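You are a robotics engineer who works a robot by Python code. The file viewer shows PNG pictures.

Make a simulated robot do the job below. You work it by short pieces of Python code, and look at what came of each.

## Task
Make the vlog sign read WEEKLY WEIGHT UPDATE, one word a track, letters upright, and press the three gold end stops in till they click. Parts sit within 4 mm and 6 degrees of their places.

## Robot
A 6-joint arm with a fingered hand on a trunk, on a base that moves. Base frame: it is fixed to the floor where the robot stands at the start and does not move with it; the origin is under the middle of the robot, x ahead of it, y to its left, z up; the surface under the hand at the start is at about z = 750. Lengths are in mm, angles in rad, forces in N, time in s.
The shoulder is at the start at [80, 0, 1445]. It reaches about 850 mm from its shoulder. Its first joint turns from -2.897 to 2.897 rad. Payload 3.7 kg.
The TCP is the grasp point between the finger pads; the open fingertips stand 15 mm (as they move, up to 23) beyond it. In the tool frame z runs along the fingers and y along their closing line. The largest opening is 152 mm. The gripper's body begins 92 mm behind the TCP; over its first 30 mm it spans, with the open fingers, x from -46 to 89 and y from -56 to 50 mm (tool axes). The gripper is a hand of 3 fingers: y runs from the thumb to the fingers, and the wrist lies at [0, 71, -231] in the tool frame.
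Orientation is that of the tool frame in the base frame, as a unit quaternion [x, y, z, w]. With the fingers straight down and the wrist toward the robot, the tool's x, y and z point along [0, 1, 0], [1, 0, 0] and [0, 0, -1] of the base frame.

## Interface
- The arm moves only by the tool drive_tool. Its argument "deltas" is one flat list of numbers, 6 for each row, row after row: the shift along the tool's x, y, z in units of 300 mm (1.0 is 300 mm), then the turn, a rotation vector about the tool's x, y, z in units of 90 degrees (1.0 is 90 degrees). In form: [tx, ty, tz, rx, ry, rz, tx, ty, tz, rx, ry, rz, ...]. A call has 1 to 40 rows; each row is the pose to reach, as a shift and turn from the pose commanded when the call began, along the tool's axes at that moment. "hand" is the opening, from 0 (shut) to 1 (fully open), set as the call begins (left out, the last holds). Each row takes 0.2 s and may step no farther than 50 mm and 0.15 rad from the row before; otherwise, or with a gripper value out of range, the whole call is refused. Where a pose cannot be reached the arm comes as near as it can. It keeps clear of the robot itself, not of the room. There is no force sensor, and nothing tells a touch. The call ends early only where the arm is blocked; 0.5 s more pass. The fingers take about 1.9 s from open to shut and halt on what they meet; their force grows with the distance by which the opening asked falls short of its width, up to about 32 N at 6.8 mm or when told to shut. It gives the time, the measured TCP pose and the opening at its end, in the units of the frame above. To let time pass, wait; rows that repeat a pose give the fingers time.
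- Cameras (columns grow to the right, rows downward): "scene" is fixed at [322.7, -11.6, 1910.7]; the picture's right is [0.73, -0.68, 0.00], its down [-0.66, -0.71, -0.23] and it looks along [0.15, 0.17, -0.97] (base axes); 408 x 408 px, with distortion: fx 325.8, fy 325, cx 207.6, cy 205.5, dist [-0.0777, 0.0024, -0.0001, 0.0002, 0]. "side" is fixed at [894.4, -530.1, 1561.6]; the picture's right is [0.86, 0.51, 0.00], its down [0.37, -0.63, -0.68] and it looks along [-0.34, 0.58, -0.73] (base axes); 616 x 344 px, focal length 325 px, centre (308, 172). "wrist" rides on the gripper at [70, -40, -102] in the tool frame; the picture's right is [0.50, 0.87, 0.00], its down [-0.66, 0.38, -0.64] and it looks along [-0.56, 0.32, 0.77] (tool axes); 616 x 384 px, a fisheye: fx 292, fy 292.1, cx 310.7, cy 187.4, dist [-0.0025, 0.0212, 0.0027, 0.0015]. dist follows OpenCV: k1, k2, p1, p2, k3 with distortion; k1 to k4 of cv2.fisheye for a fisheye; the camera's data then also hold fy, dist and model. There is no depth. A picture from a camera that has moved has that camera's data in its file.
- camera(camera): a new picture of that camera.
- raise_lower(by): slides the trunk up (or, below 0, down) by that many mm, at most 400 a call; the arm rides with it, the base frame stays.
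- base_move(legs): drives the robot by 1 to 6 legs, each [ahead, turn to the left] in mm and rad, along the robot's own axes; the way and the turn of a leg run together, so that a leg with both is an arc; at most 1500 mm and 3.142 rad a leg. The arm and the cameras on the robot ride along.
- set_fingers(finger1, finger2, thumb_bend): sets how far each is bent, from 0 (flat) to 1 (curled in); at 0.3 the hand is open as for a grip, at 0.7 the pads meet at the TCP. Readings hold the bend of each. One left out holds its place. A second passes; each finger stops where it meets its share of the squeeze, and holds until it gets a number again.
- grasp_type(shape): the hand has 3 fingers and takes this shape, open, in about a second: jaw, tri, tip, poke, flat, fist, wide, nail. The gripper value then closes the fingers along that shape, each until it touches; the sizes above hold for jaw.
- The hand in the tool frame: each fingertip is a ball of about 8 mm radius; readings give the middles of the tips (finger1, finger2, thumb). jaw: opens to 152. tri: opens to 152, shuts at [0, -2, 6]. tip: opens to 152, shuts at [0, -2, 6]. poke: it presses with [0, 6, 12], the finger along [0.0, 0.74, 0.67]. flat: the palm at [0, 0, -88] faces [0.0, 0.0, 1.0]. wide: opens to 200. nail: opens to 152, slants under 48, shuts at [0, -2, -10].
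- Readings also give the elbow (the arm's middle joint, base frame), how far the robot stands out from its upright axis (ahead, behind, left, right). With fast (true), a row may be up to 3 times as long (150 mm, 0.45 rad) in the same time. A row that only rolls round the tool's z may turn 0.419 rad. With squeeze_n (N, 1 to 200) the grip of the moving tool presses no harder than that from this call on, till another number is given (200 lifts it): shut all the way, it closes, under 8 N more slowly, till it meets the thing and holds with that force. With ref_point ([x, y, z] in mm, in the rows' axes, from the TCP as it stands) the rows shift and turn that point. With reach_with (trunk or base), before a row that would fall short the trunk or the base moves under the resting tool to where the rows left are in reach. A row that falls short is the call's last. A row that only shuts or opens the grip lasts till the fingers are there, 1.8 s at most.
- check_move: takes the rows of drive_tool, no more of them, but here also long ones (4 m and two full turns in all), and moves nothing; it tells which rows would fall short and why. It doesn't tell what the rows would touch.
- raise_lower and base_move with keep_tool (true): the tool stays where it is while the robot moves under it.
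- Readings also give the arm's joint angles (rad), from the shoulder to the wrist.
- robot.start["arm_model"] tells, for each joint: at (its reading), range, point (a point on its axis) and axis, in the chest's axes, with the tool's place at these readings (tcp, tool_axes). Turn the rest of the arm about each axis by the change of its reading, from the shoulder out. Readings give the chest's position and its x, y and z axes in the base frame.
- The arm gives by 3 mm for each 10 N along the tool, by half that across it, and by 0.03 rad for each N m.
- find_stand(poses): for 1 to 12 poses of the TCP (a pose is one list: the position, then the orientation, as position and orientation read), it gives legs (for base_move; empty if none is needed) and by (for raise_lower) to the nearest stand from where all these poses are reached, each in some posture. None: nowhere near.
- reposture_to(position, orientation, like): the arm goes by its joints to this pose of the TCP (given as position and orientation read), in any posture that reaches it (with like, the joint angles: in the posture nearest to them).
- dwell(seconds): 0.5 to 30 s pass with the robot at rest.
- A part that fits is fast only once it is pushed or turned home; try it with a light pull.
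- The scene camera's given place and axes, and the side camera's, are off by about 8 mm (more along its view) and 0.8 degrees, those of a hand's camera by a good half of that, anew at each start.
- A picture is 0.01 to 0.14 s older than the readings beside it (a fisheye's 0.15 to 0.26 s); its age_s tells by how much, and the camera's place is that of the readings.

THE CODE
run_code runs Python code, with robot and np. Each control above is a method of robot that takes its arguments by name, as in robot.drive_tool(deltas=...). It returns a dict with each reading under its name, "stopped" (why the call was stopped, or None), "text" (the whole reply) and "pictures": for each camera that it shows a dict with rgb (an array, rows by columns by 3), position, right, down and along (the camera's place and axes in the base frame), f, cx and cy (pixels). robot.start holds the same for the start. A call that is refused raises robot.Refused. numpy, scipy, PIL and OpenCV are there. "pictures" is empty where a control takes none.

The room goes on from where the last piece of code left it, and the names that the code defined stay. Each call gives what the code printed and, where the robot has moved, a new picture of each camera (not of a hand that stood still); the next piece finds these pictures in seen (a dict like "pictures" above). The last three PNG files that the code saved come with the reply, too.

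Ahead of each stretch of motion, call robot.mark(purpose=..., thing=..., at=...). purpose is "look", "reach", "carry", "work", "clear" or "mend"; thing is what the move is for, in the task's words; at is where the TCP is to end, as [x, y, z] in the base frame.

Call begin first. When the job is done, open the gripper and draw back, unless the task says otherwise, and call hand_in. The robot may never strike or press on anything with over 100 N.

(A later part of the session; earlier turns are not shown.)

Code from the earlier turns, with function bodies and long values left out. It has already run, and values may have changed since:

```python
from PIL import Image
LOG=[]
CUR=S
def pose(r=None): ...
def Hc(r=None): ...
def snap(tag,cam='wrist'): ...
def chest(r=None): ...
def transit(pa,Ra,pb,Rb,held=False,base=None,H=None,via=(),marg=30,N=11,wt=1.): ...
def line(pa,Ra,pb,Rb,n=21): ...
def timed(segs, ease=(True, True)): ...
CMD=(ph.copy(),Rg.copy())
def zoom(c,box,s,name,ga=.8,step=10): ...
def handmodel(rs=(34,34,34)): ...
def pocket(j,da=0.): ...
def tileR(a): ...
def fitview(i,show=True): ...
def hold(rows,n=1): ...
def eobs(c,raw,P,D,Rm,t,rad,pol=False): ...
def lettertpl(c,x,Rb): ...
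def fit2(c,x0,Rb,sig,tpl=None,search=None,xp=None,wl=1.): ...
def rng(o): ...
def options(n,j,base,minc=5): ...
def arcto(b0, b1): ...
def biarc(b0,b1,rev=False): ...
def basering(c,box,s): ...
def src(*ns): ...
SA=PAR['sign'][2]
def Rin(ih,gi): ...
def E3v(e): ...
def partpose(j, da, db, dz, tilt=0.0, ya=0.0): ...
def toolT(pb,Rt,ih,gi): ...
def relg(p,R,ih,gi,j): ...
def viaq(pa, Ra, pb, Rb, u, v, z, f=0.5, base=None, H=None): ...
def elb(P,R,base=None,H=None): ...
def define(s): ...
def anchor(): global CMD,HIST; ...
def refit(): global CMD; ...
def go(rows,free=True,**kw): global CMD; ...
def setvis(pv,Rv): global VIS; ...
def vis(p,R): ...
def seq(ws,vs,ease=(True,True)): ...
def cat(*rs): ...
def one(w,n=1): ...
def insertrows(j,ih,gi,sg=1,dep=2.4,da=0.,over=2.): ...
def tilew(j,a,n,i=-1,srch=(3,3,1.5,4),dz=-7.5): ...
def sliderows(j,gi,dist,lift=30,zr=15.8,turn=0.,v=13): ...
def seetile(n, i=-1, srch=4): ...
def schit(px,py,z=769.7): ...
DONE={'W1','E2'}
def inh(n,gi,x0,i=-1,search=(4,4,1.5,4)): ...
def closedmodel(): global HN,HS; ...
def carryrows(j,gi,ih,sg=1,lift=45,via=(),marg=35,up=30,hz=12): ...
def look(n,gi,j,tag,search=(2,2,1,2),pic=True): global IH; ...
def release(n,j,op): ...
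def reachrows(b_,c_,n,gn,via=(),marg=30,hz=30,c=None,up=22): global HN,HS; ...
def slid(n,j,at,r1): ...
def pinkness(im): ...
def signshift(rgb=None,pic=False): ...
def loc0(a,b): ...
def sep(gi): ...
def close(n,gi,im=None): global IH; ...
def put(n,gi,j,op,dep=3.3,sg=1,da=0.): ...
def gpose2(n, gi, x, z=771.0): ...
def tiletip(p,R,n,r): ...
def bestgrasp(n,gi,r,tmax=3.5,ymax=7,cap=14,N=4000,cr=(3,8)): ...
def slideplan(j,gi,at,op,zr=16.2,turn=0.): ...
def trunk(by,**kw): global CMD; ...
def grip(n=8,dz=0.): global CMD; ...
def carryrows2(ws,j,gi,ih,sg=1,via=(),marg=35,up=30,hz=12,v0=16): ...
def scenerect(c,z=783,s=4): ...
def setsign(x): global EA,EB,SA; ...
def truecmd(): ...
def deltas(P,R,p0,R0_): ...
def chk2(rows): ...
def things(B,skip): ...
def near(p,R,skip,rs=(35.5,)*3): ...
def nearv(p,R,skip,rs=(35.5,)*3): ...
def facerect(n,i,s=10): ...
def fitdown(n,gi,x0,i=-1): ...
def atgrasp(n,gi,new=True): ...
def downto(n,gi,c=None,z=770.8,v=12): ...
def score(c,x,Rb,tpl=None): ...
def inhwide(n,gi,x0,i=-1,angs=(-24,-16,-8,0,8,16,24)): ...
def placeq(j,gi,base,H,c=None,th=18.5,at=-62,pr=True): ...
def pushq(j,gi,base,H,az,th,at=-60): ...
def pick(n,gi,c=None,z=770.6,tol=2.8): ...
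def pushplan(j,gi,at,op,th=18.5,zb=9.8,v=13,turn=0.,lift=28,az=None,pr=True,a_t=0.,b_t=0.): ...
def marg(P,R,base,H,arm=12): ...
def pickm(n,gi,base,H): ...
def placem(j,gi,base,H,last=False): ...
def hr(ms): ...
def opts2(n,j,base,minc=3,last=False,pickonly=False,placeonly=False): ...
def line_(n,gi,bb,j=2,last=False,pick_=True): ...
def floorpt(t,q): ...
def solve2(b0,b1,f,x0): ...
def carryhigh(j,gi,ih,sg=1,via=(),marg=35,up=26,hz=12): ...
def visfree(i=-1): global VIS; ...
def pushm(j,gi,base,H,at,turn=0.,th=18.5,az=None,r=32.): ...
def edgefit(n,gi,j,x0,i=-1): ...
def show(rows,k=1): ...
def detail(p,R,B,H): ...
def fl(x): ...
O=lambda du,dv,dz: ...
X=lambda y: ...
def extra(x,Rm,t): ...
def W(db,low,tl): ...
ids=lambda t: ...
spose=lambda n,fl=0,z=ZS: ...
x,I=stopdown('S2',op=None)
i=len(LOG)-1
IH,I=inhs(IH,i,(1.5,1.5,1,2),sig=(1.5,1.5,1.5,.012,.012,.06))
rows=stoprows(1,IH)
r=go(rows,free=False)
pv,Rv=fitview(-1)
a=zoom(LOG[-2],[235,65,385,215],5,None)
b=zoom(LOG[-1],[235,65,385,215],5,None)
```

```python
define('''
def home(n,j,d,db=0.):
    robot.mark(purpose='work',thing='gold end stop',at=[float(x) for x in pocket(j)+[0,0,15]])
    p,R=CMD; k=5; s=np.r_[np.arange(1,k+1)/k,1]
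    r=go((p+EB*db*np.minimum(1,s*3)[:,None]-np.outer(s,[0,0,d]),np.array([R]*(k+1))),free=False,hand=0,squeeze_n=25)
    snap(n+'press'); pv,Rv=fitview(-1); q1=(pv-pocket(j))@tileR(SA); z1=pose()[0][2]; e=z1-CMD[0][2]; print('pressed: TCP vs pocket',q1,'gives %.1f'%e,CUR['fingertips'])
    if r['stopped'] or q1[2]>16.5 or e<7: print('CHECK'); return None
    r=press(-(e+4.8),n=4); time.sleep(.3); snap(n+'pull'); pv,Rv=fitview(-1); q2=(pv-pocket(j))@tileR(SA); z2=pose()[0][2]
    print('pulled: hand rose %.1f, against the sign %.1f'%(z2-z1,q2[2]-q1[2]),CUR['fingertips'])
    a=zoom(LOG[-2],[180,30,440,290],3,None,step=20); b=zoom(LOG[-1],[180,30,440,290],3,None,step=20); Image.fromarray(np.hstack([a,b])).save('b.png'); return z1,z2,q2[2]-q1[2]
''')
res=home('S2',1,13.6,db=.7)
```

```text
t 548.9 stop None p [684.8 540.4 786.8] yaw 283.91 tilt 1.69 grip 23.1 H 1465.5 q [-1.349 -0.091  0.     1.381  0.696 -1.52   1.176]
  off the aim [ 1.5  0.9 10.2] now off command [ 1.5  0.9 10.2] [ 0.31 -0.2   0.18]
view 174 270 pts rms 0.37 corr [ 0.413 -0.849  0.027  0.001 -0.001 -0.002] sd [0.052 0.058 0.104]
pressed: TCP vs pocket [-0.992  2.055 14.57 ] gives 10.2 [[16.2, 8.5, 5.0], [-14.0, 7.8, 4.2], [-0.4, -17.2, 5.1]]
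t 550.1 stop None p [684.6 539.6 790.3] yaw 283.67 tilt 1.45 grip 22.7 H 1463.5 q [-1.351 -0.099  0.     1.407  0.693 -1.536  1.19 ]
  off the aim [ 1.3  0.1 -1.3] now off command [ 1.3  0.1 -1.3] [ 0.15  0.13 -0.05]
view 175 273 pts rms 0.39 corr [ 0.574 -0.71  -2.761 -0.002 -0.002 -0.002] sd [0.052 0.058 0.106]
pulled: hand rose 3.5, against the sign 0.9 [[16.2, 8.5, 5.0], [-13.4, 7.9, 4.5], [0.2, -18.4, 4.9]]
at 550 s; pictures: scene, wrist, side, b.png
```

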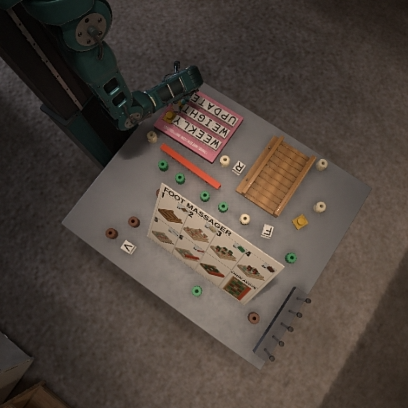

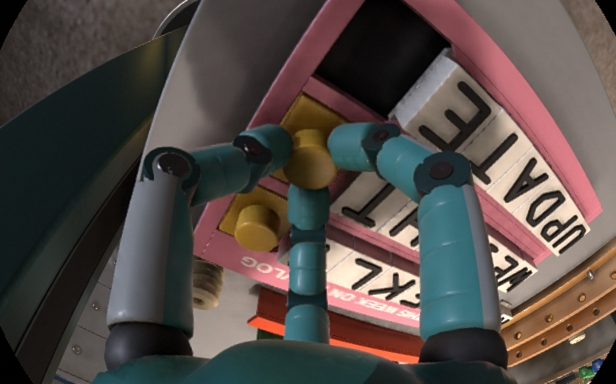

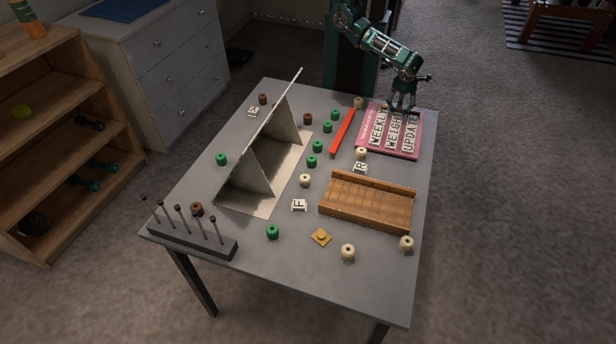

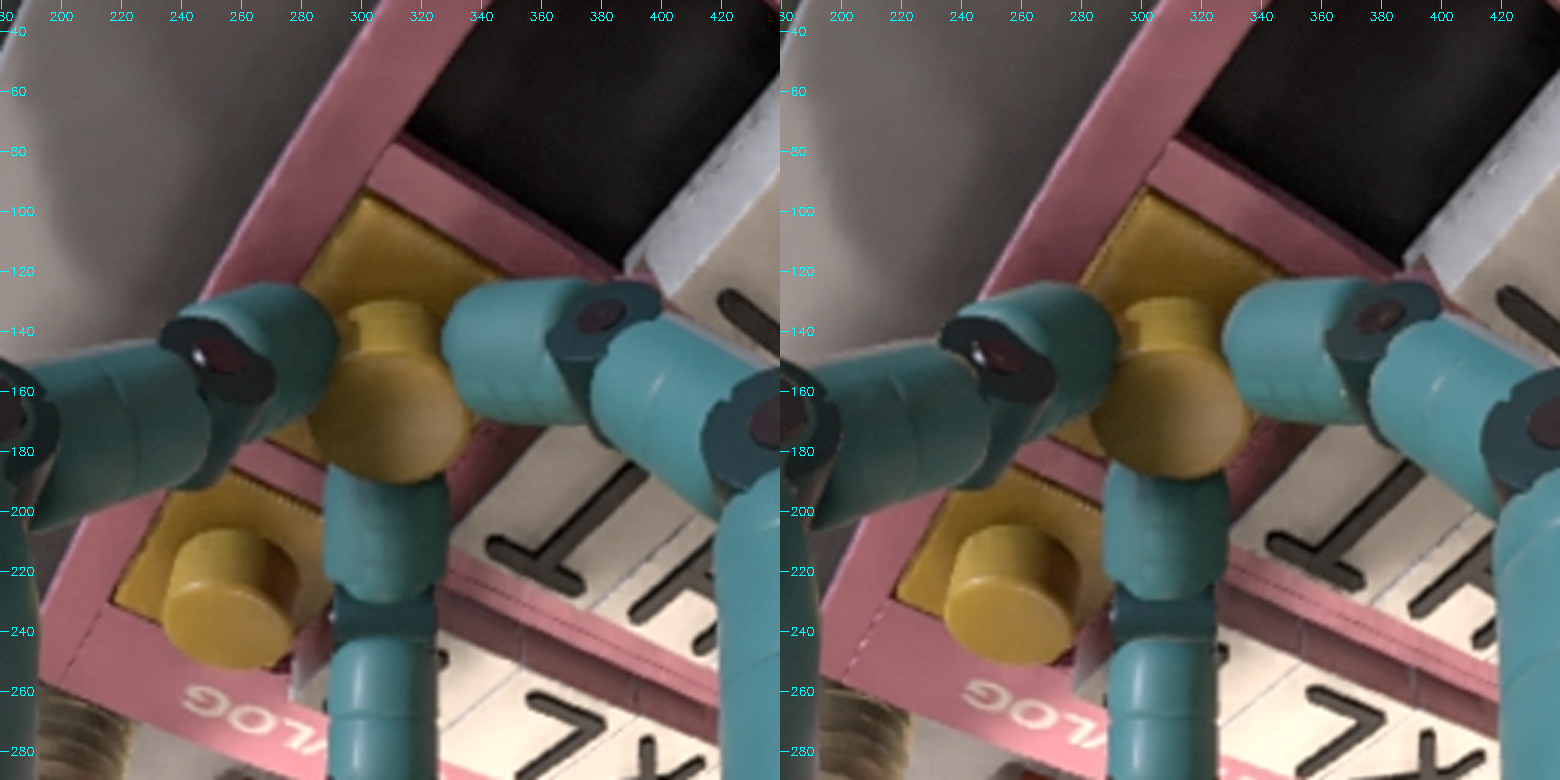

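```python
define('''
def letgo(n,j,d):
    r=press(d,n=2)
    robot.mark(purpose='clear',thing='gold end stop',at=[float(x) for x in CMD[0]+[0,0,35]])
    r=go(one(CMD,1),free=False,hand=34/152,squeeze_n=200); print(r['fingertips'])
    snap(n+'rel'); pv,Rv=fitview(-1); print('TCP vs pocket',(pv-pocket(j))@tileR(SA)); x=signshift(); setsign(x)
''')
letgo('S2',1,4.2)
HS,HN=handmodel((27,27,27)); BL=chest()
for fl_ in (0,180):
    pg,Rg=spose('S3',fl_); print(fl_,near(pg,Rg,'S3',(27,)*3))
    for H in range(1140,1260,15): print('  ',H,detail(pg,Rg,BL,H),detail(pg+[0,0,35],Rg,BL,H))
Image.fromarray(scenetile('S3',robot.camera(camera='scene')['pictures']['scene']['rgb'])).save('b.png')
```

```text
t 550.8 stop None p [684.6 539.9 787.7] yaw 283.79 tilt 1.44 grip 22.4 H 1463.9 q [-1.351 -0.098  0.     1.393  0.693 -1.525  1.183]
  off the aim [1.3 0.4 0.3] now off command [1.3 0.4 0.3] [ 0.07 -0.11  0.06]
t 552.1 stop None p [684.7 538.9 788.8] yaw 283.79 tilt 1.34 grip 33.0 H 1463.8 q [-1.351 -0.096  0.     1.396  0.693 -1.529  1.187]
  off the aim [ 1.4 -0.6  1.4] now off command [ 1.4 -0.6  1.4] [0.04 0.12 0.07]
[[21.5, 12.0, 5.4], [-20.0, 11.3, 4.6], [-0.2, -25.2, 5.9]]
view 176 279 pts rms 0.37 corr [-0.054 -0.661 -0.615  0.003 -0.001  0.   ] sd [0.053 0.052 0.106]
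TCP vs pocket [-1.321  2.248 15.644]
sign shift since start: along -6.6 across 3.5 turn 1.07 deg
0 
   1140 (0.56, 0.86, 69, 3, 25, 'f1_-30', -2.44) (0.52, 0.94, 70, 3, 38, 'f1_-5', -2.49)
   1155 (0.58, 0.82, 71, 3, 25, 'f1_-30', -2.42) (0.53, 0.91, 72, 3, 38, 'f1_-5', -2.47)
   1170 (0.61, 0.77, 75, 3, 25, 'f1_-30', -2.4) (0.55, 0.88, 76, 3, 38, 'f1_-5', -2.45)
   1185 (0.63, 0.71, 80, 3, 25, 'f1_-30', -2.37) (0.57, 0.84, 80, 3, 38, 'f1_-5', -2.43)
   1200 (0.61, 0.64, 87, 3, 25, 'f1_-30', -2.33) (0.6, 0.79, 86, 3, 38, 'f1_-5', -2.4)
   1215 (0.51, 0.55, 96, 4, 25, 'f1_-30', -2.29) (0.62, 0.73, 93, 4, 38, 'f1_-5', -2.38)
   1230 (0.35, 0.39, 109, 4, 25, 'f1_-30', -2.22) (0.63, 0.67, 99, 4, 38, 'f1_-5', -2.35)
   1245 None (0.55, 0.58, 108, 4, 38, 'f1_-5', -2.31)
180 
   1140 None None
   1155 None None
   1170 None None
   1185 None None
   1200 None None
   1215 None None
   1230 None None
   1245 None None
at 552 s; pictures: scene, wrist, side, b.png
```

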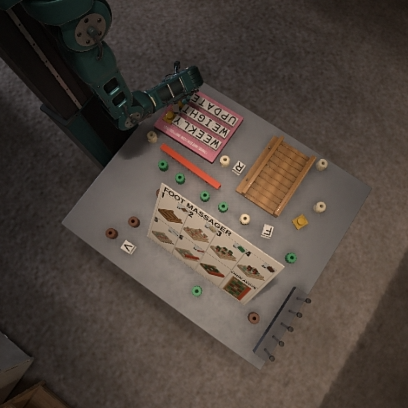

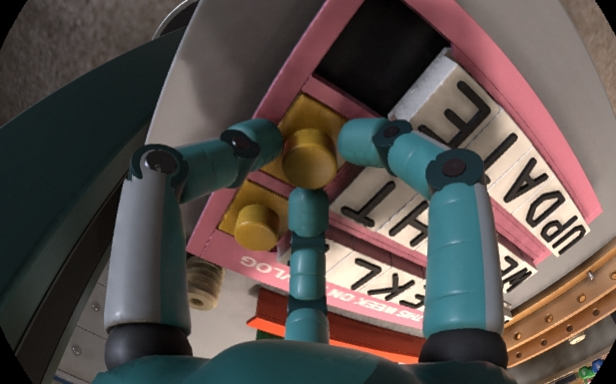

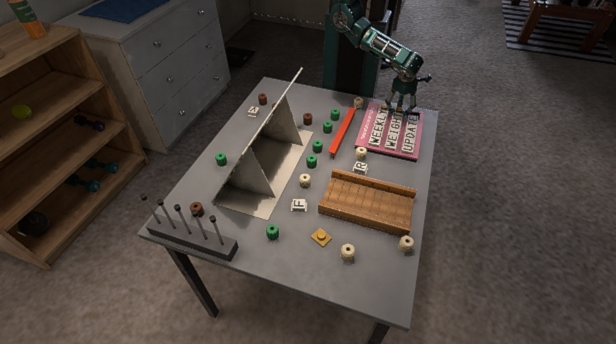

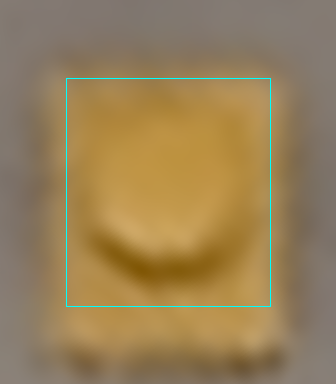

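```python
pg,Rg=spose('S3'); dH=Hc()-1190; b_=CMD; c_=(CMD[0]+[0,0,34],CMD[1]); ap=(pg+[0,0,35+dH],Rg)
P,RR=transit(*c_,*ap,marg=45,N=11)
rows=hold(timed([(*line(*b_,*c_),16),(P,RR,45)])); pathclr(rows,False); show(rows,2); chk2(rows)
for dz in np.linspace(0,dH,5): print(detail(ap[0]-[0,0,dz],Rg,BL,Hc()-dz))
```

```text
transit: clearance [ 24.  44.  46.  45.  54.  79. 106. 146. 164. 170. 189.] min 24 max tilt 19 z [ 821.  849.  859.  918.  997. 1083.] q6 1.27>-2.42 lim 0.05
   ok lim 0.05 floor 4 (row 0, f1_5)
[[620, 788, 801, 79, -4, 1, 44, 122], [622, 777, 826, 78, -9, 1, 33, 123], [626, 713, 845, 81, 2, 7, 13, 93], [629, 644, 849, 88, 13, 14, 5, 52], [626, 575, 850, 106, 31, 19, 5, 6], [616, 509, 860, 140, 56, 17, 5, -38], [602, 447, 885, 181, 77, 13, 6, -78], [584, 387, 919, 222, 91, 9, 13, -116], [566, 327, 958, 261, 97, 6, 26, -150], [546, 269, 999, 298, 97, 4, 42, -182], [526, 212, 1041, 334, 91, 2, 59, -213], [510, 167, 1076, 363, 82, 0, 63, -238], [506, 159, 1083, 368, 80, 0, 58, -242]]
25 rows: every row is in reach
(0.58, 0.82, 260, 6, 188, 'f0_-5', -2.42)
(0.58, 0.82, 205, 5, 142, 'cam', -2.42)
(0.58, 0.82, 155, 5, 109, 'cam', -2.42)
(0.58, 0.82, 113, 4, 86, 'f1_5', -2.42)
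(0.58, 0.82, 82, 3, 38, 'f1_-5', -2.42)
at 552 s; pictures: scene, wrist, side
```

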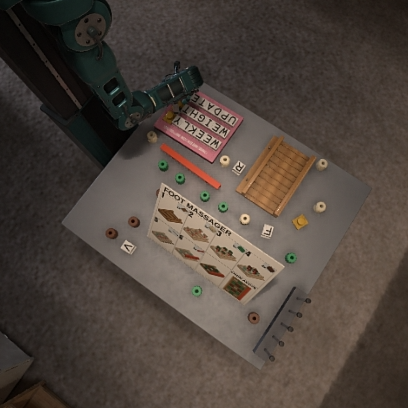

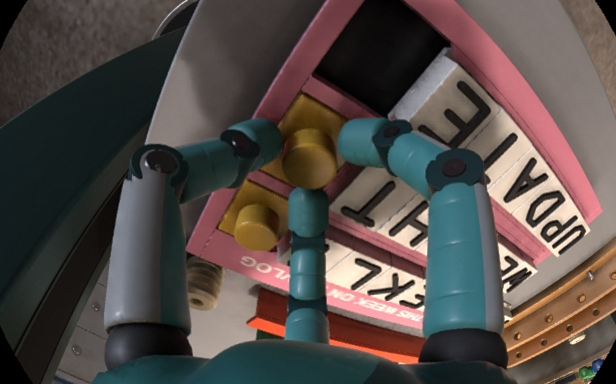

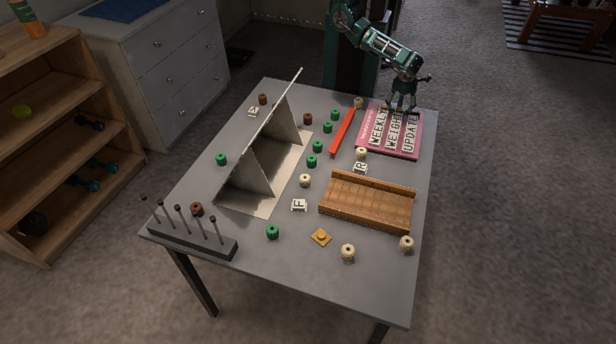

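```python
robot.mark(purpose='reach',thing='gold end stop',at=[float(x) for x in pg])
r=go(rows); r=trunk(-dH)
snap('S3hov'); x,I=seestop('S3',srch=6); Image.fromarray(showstop(I)).save('b.png'); print(signshift())
```

```text
t 557.5 stop None p [ 689.8 -101.3 1082.1] yaw 76.90 tilt 0.16 grip 34.4 H 1463.8 q [-0.267  0.958  0.     0.805 -0.447 -1.222 -2.416]
  off the aim [-0.2 -1.6 -1. ] now off command [-0.1 -1.1 -0.5] [-0.17 -0.12 -0.07]
t 561.6 stop None p [ 689.8 -100.4  809.2] yaw 76.79 tilt 0.23 grip 34.4 H 1193.3 q [-0.267  0.955  0.     0.806 -0.449 -1.22  -2.412]
  off the aim [-0.1 -0.2  0.4]
S3 at [ 690.126 -100.069  750.652] up 346.3 moved [ 0.126 -0.369] (69, 30) 0.21
sign shift since start: along -7.3 across -2.0 turn 1.02 deg
[ 3.465 -6.688  2.661  0.637]
at 562 s; pictures: scene, wrist, side, b.png
```

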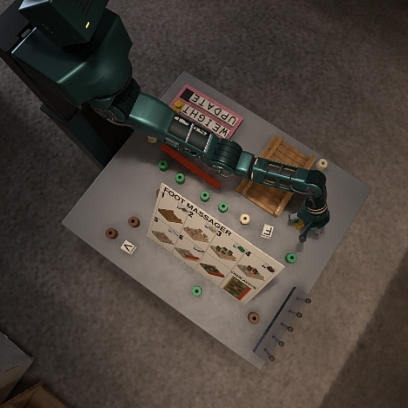

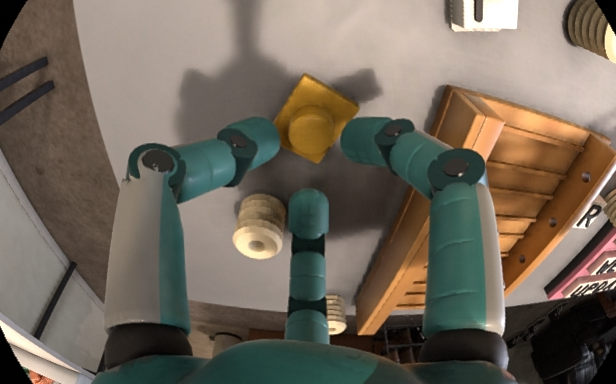

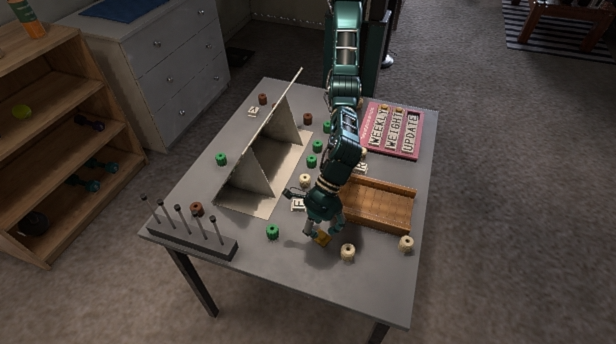

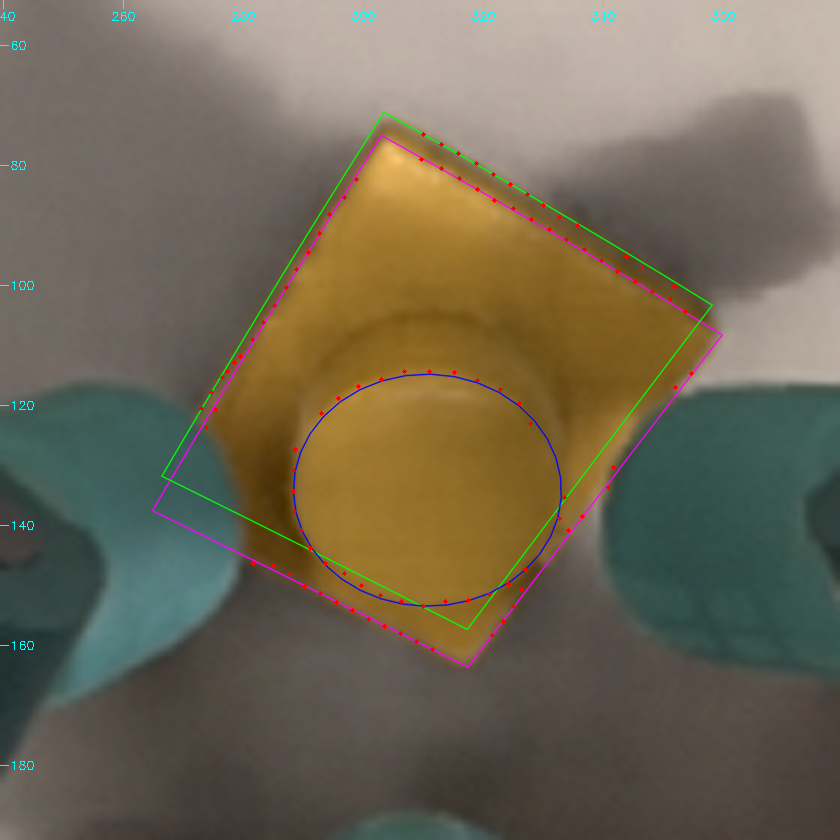

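```python
x,I=stopdown('S3',op=None)
if np.abs(x[:2]).max()<2.8 and 21.8<x[2]<25.8 and not CUR['stopped']: stopclose('S3',x)
```

```text
t 562.7 stop None p [ 689.8 -101.6  775. ] yaw 76.33 tilt 0.51 grip 34.5 H 1193.3 q [-0.271  0.977  0.     0.634 -0.483 -1.1   -2.334]
  off the aim [-0.4 -1.9  0.6] now off command [-0.2 -1.6  0.5] [ 0.43 -0.07 -0.12]
in hand frame [-0.572 -0.617 25.822] [ 0.5 -1.   0.1] expected [ 0.502  0.696 23.822] (45, 35) 0.25 [[22.8, 13.6, 5.2], [-21.9, 12.5, 5.8], [-0.2, -25.2, 5.9]]
at 563 s; pictures: scene, wrist, side, b.png
```

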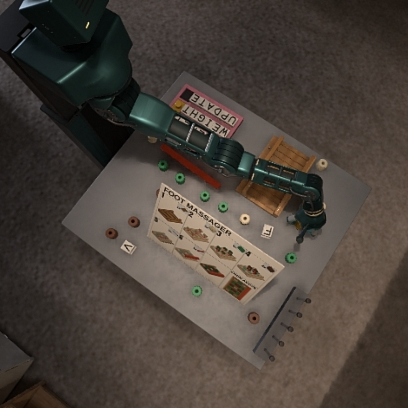

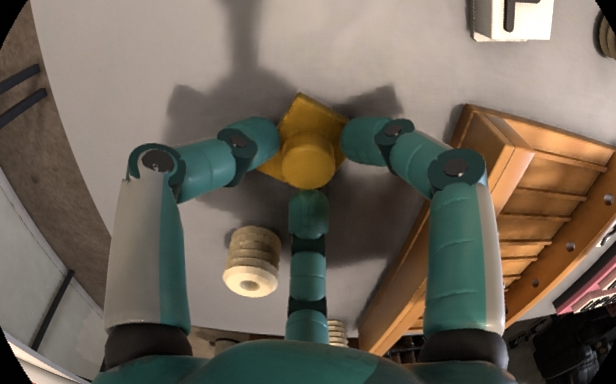

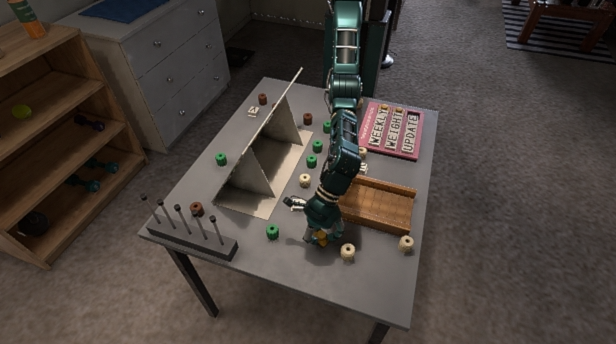

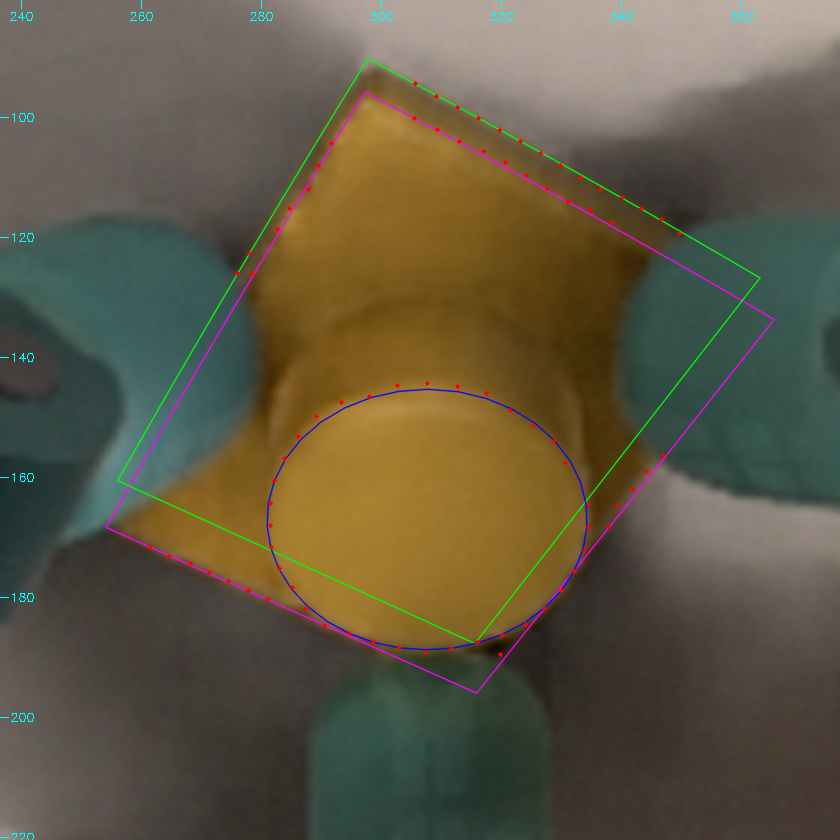

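```python
r=grip(12,-1.4); t=np.array(r['fingertips']); assert 17<np.hypot(t[:,0],t[:,1]).mean()<21.5
snap('S3grip'); IH,I=inhs(np.r_[0,0,23.6,0,0,0],sig=(1.5,1.5,1.5,.012,.012,.06)); a=showstop(I,4,70); DONE.add('S3')
robot.mark(purpose='carry',thing='gold end stop',at=[float(x) for x in pocket(2)+[0,0,16]])
r=trunk(268); print(r['fingertips']); snap('S3up'); IH,I=inhs(IH,sig=(1.5,1.5,1.5,.012,.012,.06)); Image.fromarray(np.hstack([a,showstop(I,4,70)])).save('b.png')
rows=stopcarry(2,IH,lift=0,marg=45,N=11); pathclr(rows); show(rows,2); chk2(rows)
```

```text
t 563.6 stop None p [ 690.2 -101.6  774.8] yaw 76.33 tilt 0.26 grip 23.9 H 1191.3 q [-0.272  0.967  0.     0.649 -0.489 -1.098 -2.33 ]
  off the aim [ 0.2 -1.6  1.7] now off command [ 0.2 -1.6  1.7] [-0.27 -0.1  -0.12]
tips [[18.6, 10.7, 6.9], [-15.2, 9.7, 6.2], [-0.6, -21.8, 6.0]] [0.63, 0.65, 0.63]
held: [ 2.572 -1.109 23.534] [-0.2 -0.9  0.2] (42, 33) 0.24 | knob at tips [ 2.8 -1.2] by tips [ 2.  -1.4] r 20.5
t 567.5 stop None p [ 689.3 -101.2 1038.4] yaw 76.33 tilt 0.47 grip 22.7 H 1457.5 q [-0.272  0.965  0.     0.653 -0.49  -1.103 -2.334]
  off the aim [-0.7 -1.2 -2.7]
[[16.5, 9.8, 6.2], [-12.0, 7.9, 4.8], [-0.1, -19.5, 5.9]]
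held: [ 3.46  -2.175 22.809] [-0.8 -2.1  1. ] (49, 26) 0.17 | knob at tips [ 4.1 -2.4] by tips [ 3.  -1.9] r 17.9
transit: clearance [160. 159. 156. 122.  91.  64.  52.  45.  47.  47.  30.] min 30 max tilt 18 z [1041.  971.  908.  860.  856.  836.] q6 -2.35>1.26 lim 0.05
   ok lim 0.05 floor 2 (row 23, held)
[[511, 167, 1035, 364, 83, 1, 67, -229], [536, 210, 1006, 338, 96, 2, 68, -203], [566, 264, 973, 308, 110, 4, 49, -172], [595, 319, 941, 278, 118, 6, 31, -140], [623, 376, 911, 247, 121, 8, 17, -106], [650, 433, 884, 213, 116, 12, 8, -70], [673, 492, 863, 177, 103, 15, 5, -30], [689, 556, 854, 142, 84, 18, 5, 11], [693, 629, 855, 115, 65, 15, 6, 54], [686, 704, 856, 96, 40, 10, 14, 94], [679, 774, 840, 83, 13, 8, 38, 122], [676, 787, 819, 82, 12, 8, 49, 122], [676, 787, 808, 83, 15, 8, 52, 119]]
25 rows: every row is in reach
at 568 s; pictures: scene, wrist, side, b.png
```

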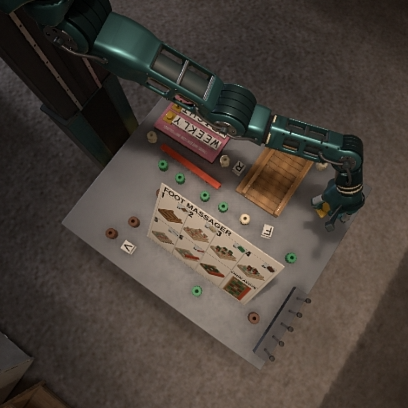

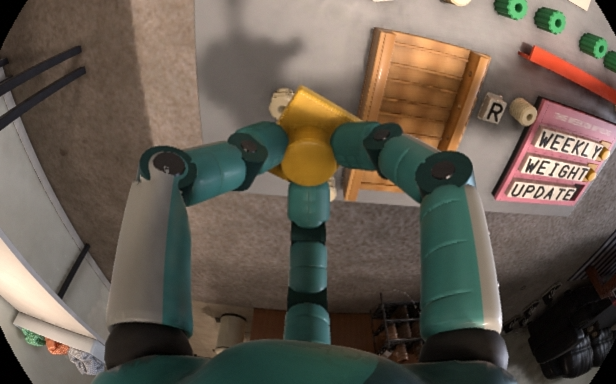

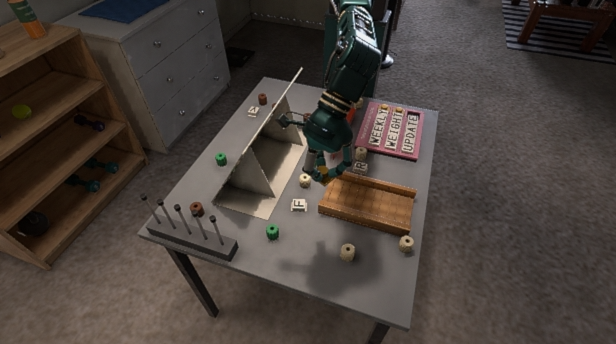

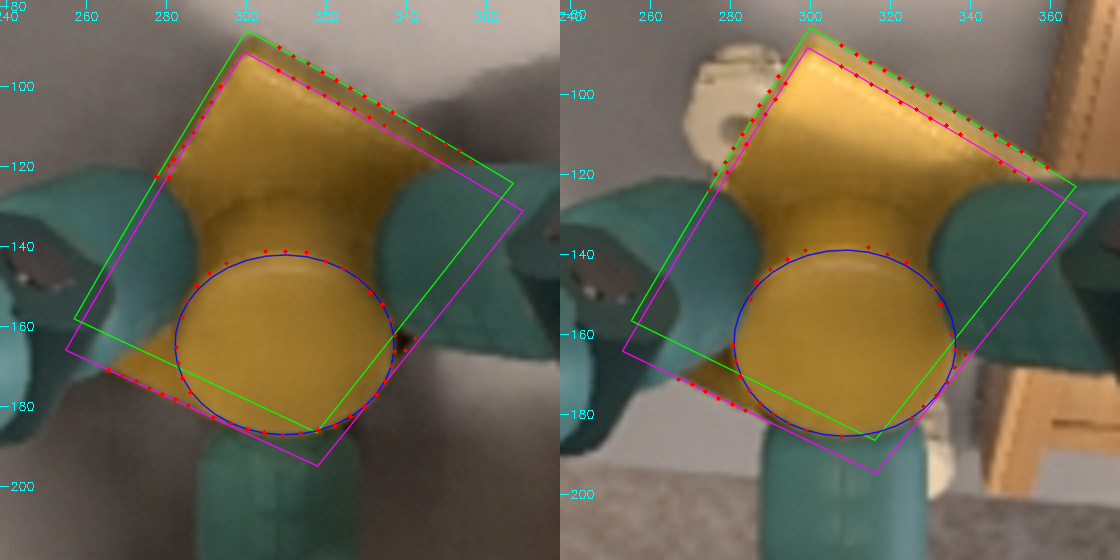

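```python
r=go(rows); print(r['fingertips'])
snap('S3hov'); i=len(LOG)-1; pv,Rv=fitview(i); IH,I=inhs(IH,i,(1.5,1.5,1,2),sig=(1.5,1.5,1.5,.012,.012,.06)); relg(pv,Rv,IH,3,2); setvis(pv,Rv); Image.fromarray(showstop(I,6,70)).save('b.png')
```

```text
t 573.0 stop None p [738.8 549.7 807.9] yaw 283.28 tilt 8.16 grip 22.7 H 1457.6 q [-1.377 -0.056  0.     1.45   0.723 -1.484  1.189]
  off the aim [-0.1  0.6 -0.2] now off command [ 0.   0.4 -0. ] [-0.13 -0.02  0.14]
[[16.6, 10.1, 4.8], [-12.0, 7.9, 4.8], [-0.1, -19.5, 5.9]]
view 181 262 pts rms 0.37 corr [ 0.902 -0.397 -1.432  0.001  0.002  0.   ] sd [0.064 0.079 0.285]
held: [ 3.95  -2.083 22.683] [-1.2 -1.1  0.3] (42, 25) 0.18 | knob at tips [ 4.3 -2.4] by tips [ 3.1 -1.8] r 18.0
part vs pocket: along 1.02 across -1.88 above rim 12.12 | rot about along -6.9 across 0.4 yaw 0.8 | TCP above rim 34.0
at 573 s; pictures: scene, wrist, side, b.png
```

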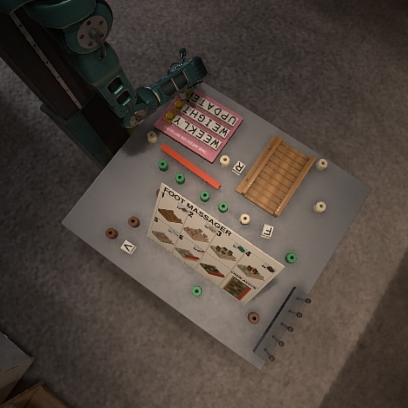

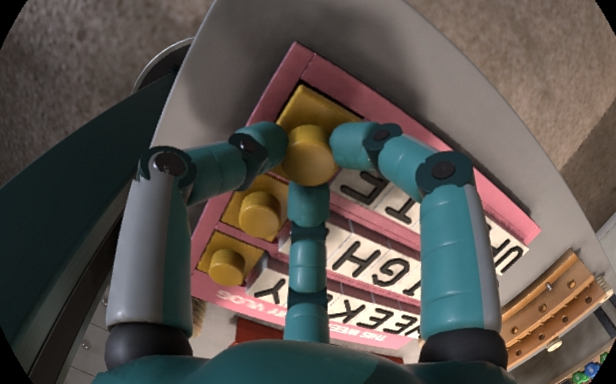

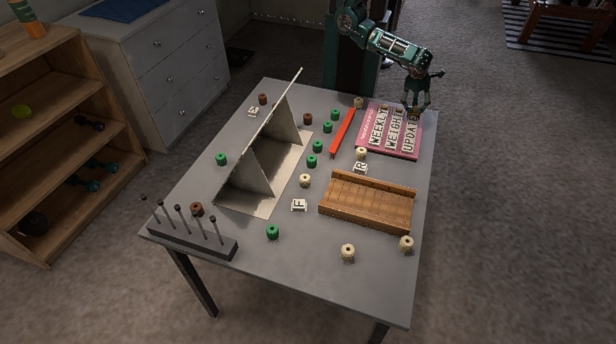

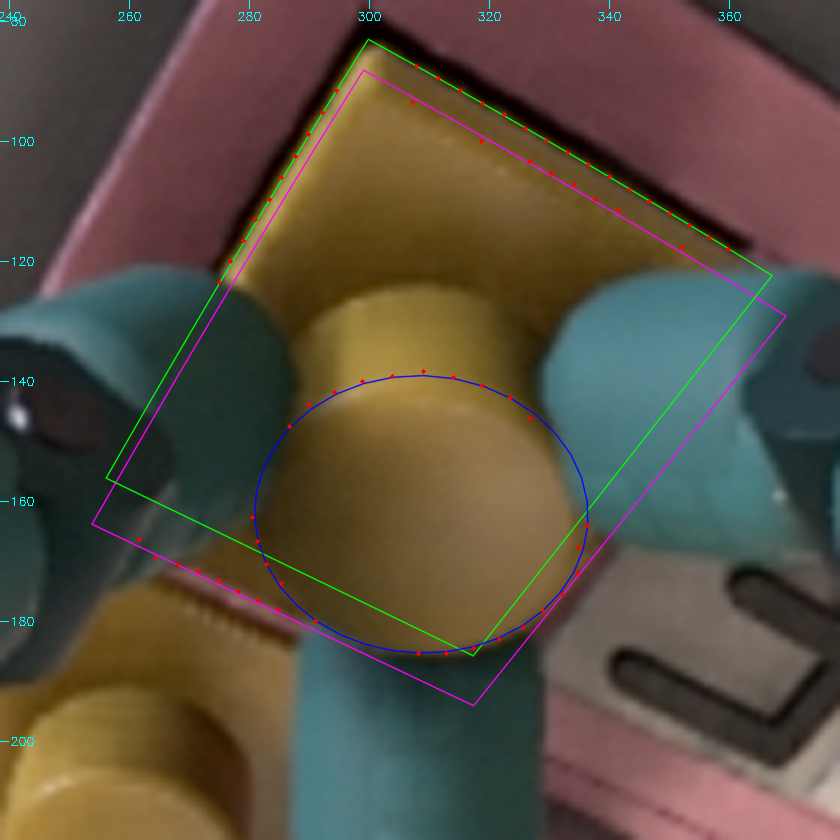

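```python
rows=stoprows(2,IH); r=go(rows,free=False); print(r['fingertips'])
snap('S3in'); pv,Rv=fitview(-1); relg(pv,Rv,IH,3,2); setvis(pv,Rv)
a=zoom(LOG[-2],[235,55,385,205],5,None); b=zoom(LOG[-1],[235,55,385,205],5,None); Image.fromarray(np.hstack([a,b])).save('b.png')
```

```text
t 575.5 stop None p [739.5 549.3 790.9] yaw 282.19 tilt 1.95 grip 22.4 H 1457.6 q [-1.382  0.037  0.     1.292  0.707 -1.503  1.239]
  off the aim [ 0.1  1.6 -1.4] now off command [ 0.1  1.6 -1.4] [ 0.05 -0.26 -0.07]
[[16.6, 10.1, 4.8], [-12.0, 7.9, 4.8], [-0.1, -19.5, 5.9]]
view 182 244 pts rms 0.50 corr [-1.319 -1.821 -0.97  -0.002  0.001  0.002] sd [0.101 0.064 0.263]
part vs pocket: along -1.29 across 1.66 above rim -4.56 | rot about along -0.2 across 0.1 yaw -0.1 | TCP above rim 18.0
at 575 s; pictures: scene, wrist, side, b.png
```

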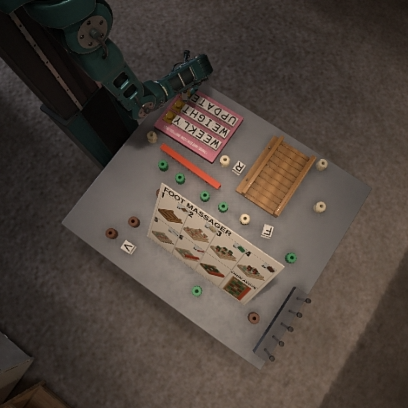

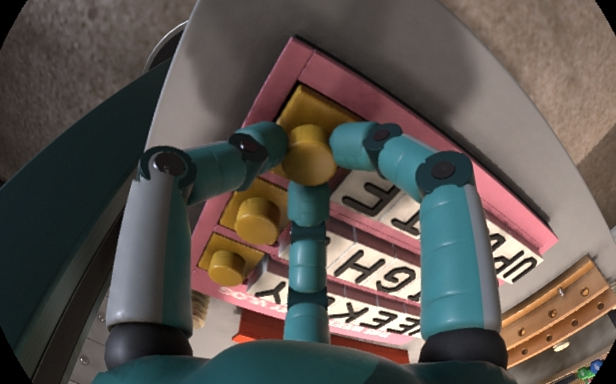

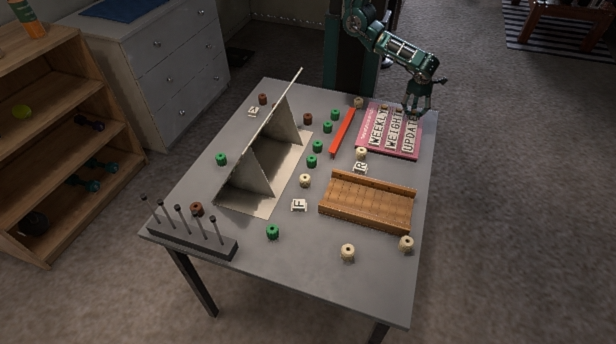

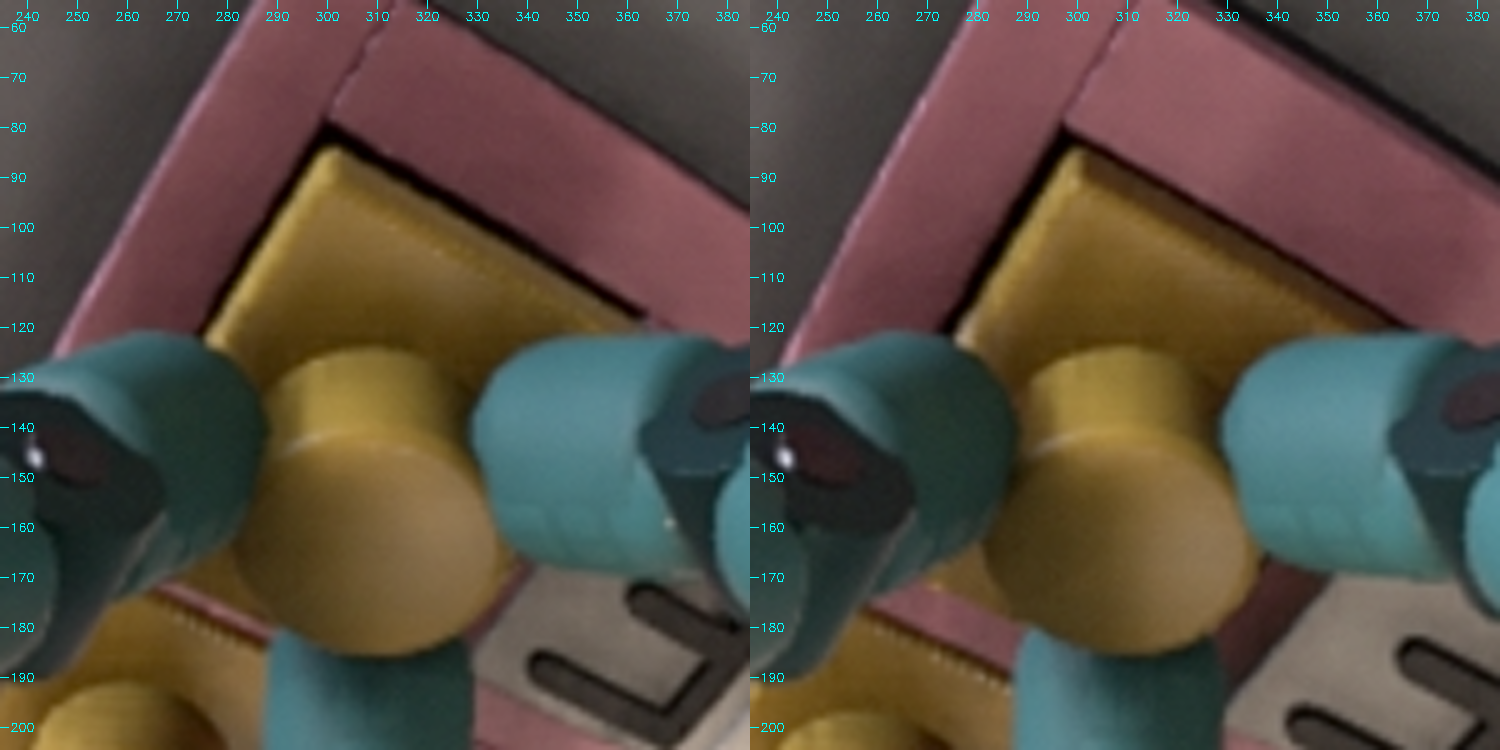

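```python
res=home('S3',2,13.8,db=-.8)
```

```text
t 576.8 stop None p [740.1 550.4 786.6] yaw 282.30 tilt 1.97 grip 24.7 H 1458.4 q [-1.382  0.059  0.     1.237  0.714 -1.487  1.22 ]
  off the aim [-0.1  2.5  8.1] now off command [-0.1  2.5  8.1] [ 0.26 -0.01  0.05]
view 183 217 pts rms 0.56 corr [-0.022 -1.575 -0.701 -0.     0.002  0.001] sd [0.135 0.064 0.292]
pressed: TCP vs pocket [-2.646  4.902 13.434] gives 8.1 [[16.5, 9.6, 5.8], [-11.0, 7.1, 3.6], [0.7, -18.7, 4.7]]
t 577.9 stop None p [740.4 548.9 788.4] yaw 282.19 tilt 1.65 grip 24.1 H 1457.2 q [-1.384  0.047  0.     1.264  0.707 -1.494  1.234]
  off the aim [ 0.2  1.  -3. ] now off command [ 0.2  1.  -3. ] [ 0.01  0.19 -0.06]
view 184 228 pts rms 0.56 corr [-0.795 -0.457 -2.654 -0.     0.001  0.002] sd [0.125 0.064 0.269]
pulled: hand rose 1.8, against the sign 0.0 [[16.5, 9.6, 4.8], [-11.0, 7.1, 3.6], [0.7, -18.7, 4.7]]
at 578 s; pictures: scene, wrist, side, b.png
```

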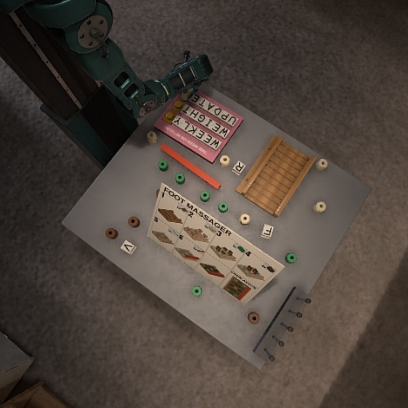

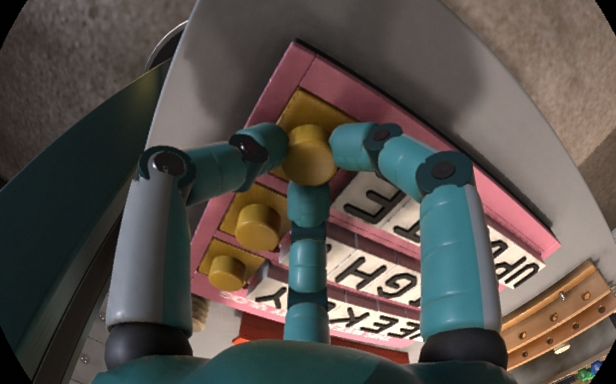

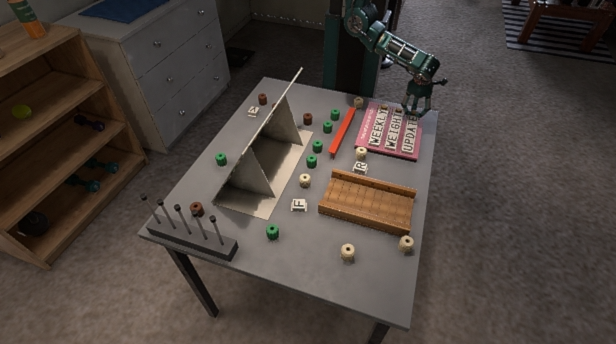

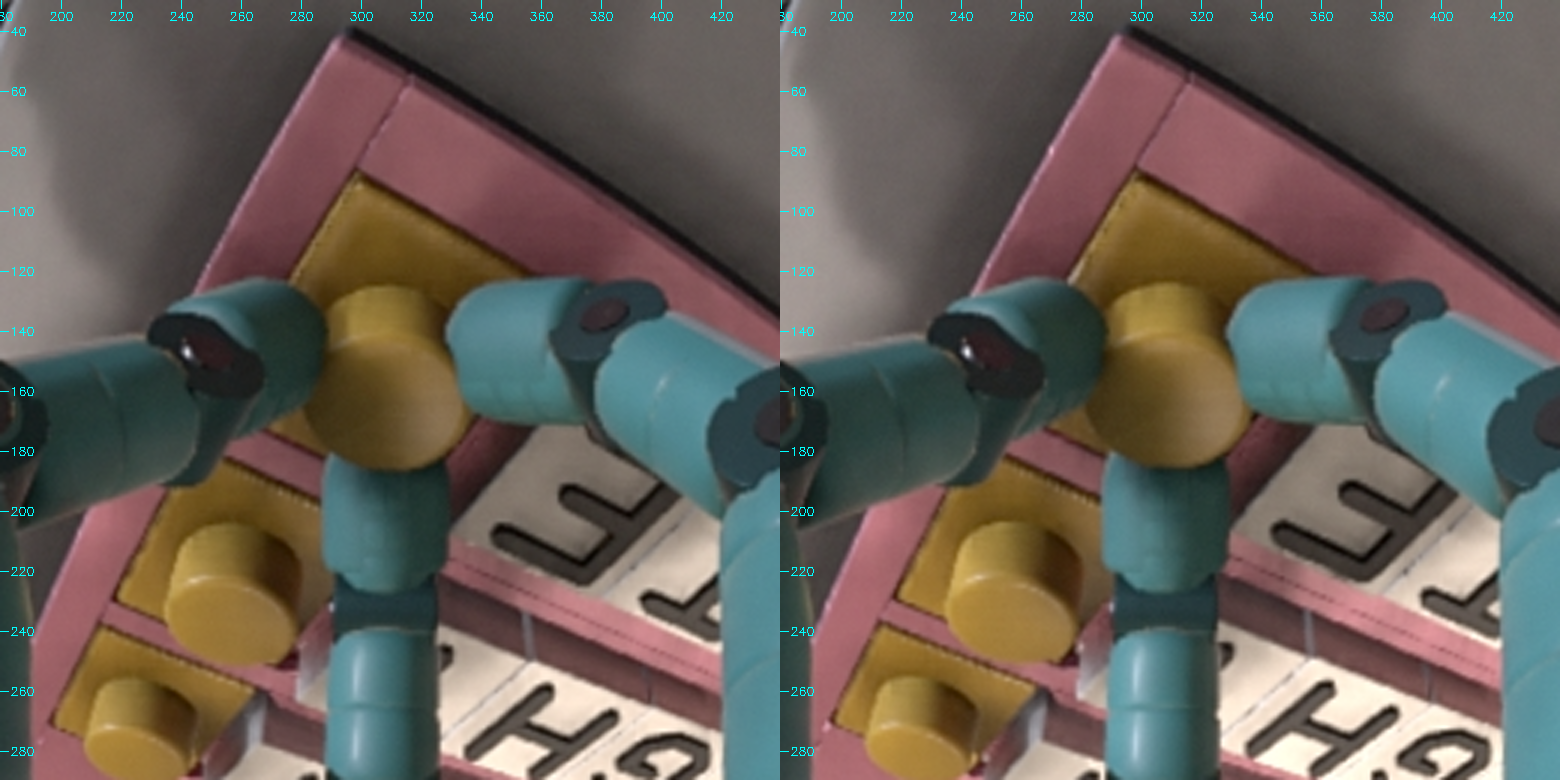

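```python
r=press(-2.3,n=1); snap('S3pull2'); pv,Rv=fitview(-1); print('TCP vs pocket',(pv-pocket(2))@tileR(SA),'rose',pose()[0][2]-res[0],CUR['fingertips'])
a=zoom(LOG[-3],[180,30,440,290],3,None,step=20); b=zoom(LOG[-1],[180,30,440,290],3,None,step=20); Image.fromarray(np.hstack([a,b])).save('b.png')
```

```text
t 578.4 stop None p [739.7 547.6 789.5] yaw 282.18 tilt 1.54 grip 24.0 H 1457.4 q [-1.384  0.045  0.     1.276  0.705 -1.501  1.239]
  off the aim [-0.5 -0.3 -4.2] now off command [-0.5 -0.3 -4.2] [-0.21  0.05 -0.07]
view 185 221 pts rms 0.45 corr [-0.256  1.101 -3.483 -0.001  0.001  0.001] sd [0.108 0.063 0.266]
TCP vs pocket [-2.618  4.889 14.411] rose 2.8999999999999773 [[16.5, 9.6, 4.8], [-11.0, 7.1, 3.6], [0.7, -18.7, 4.7]]
at 578 s; pictures: scene, wrist, side, b.png
```

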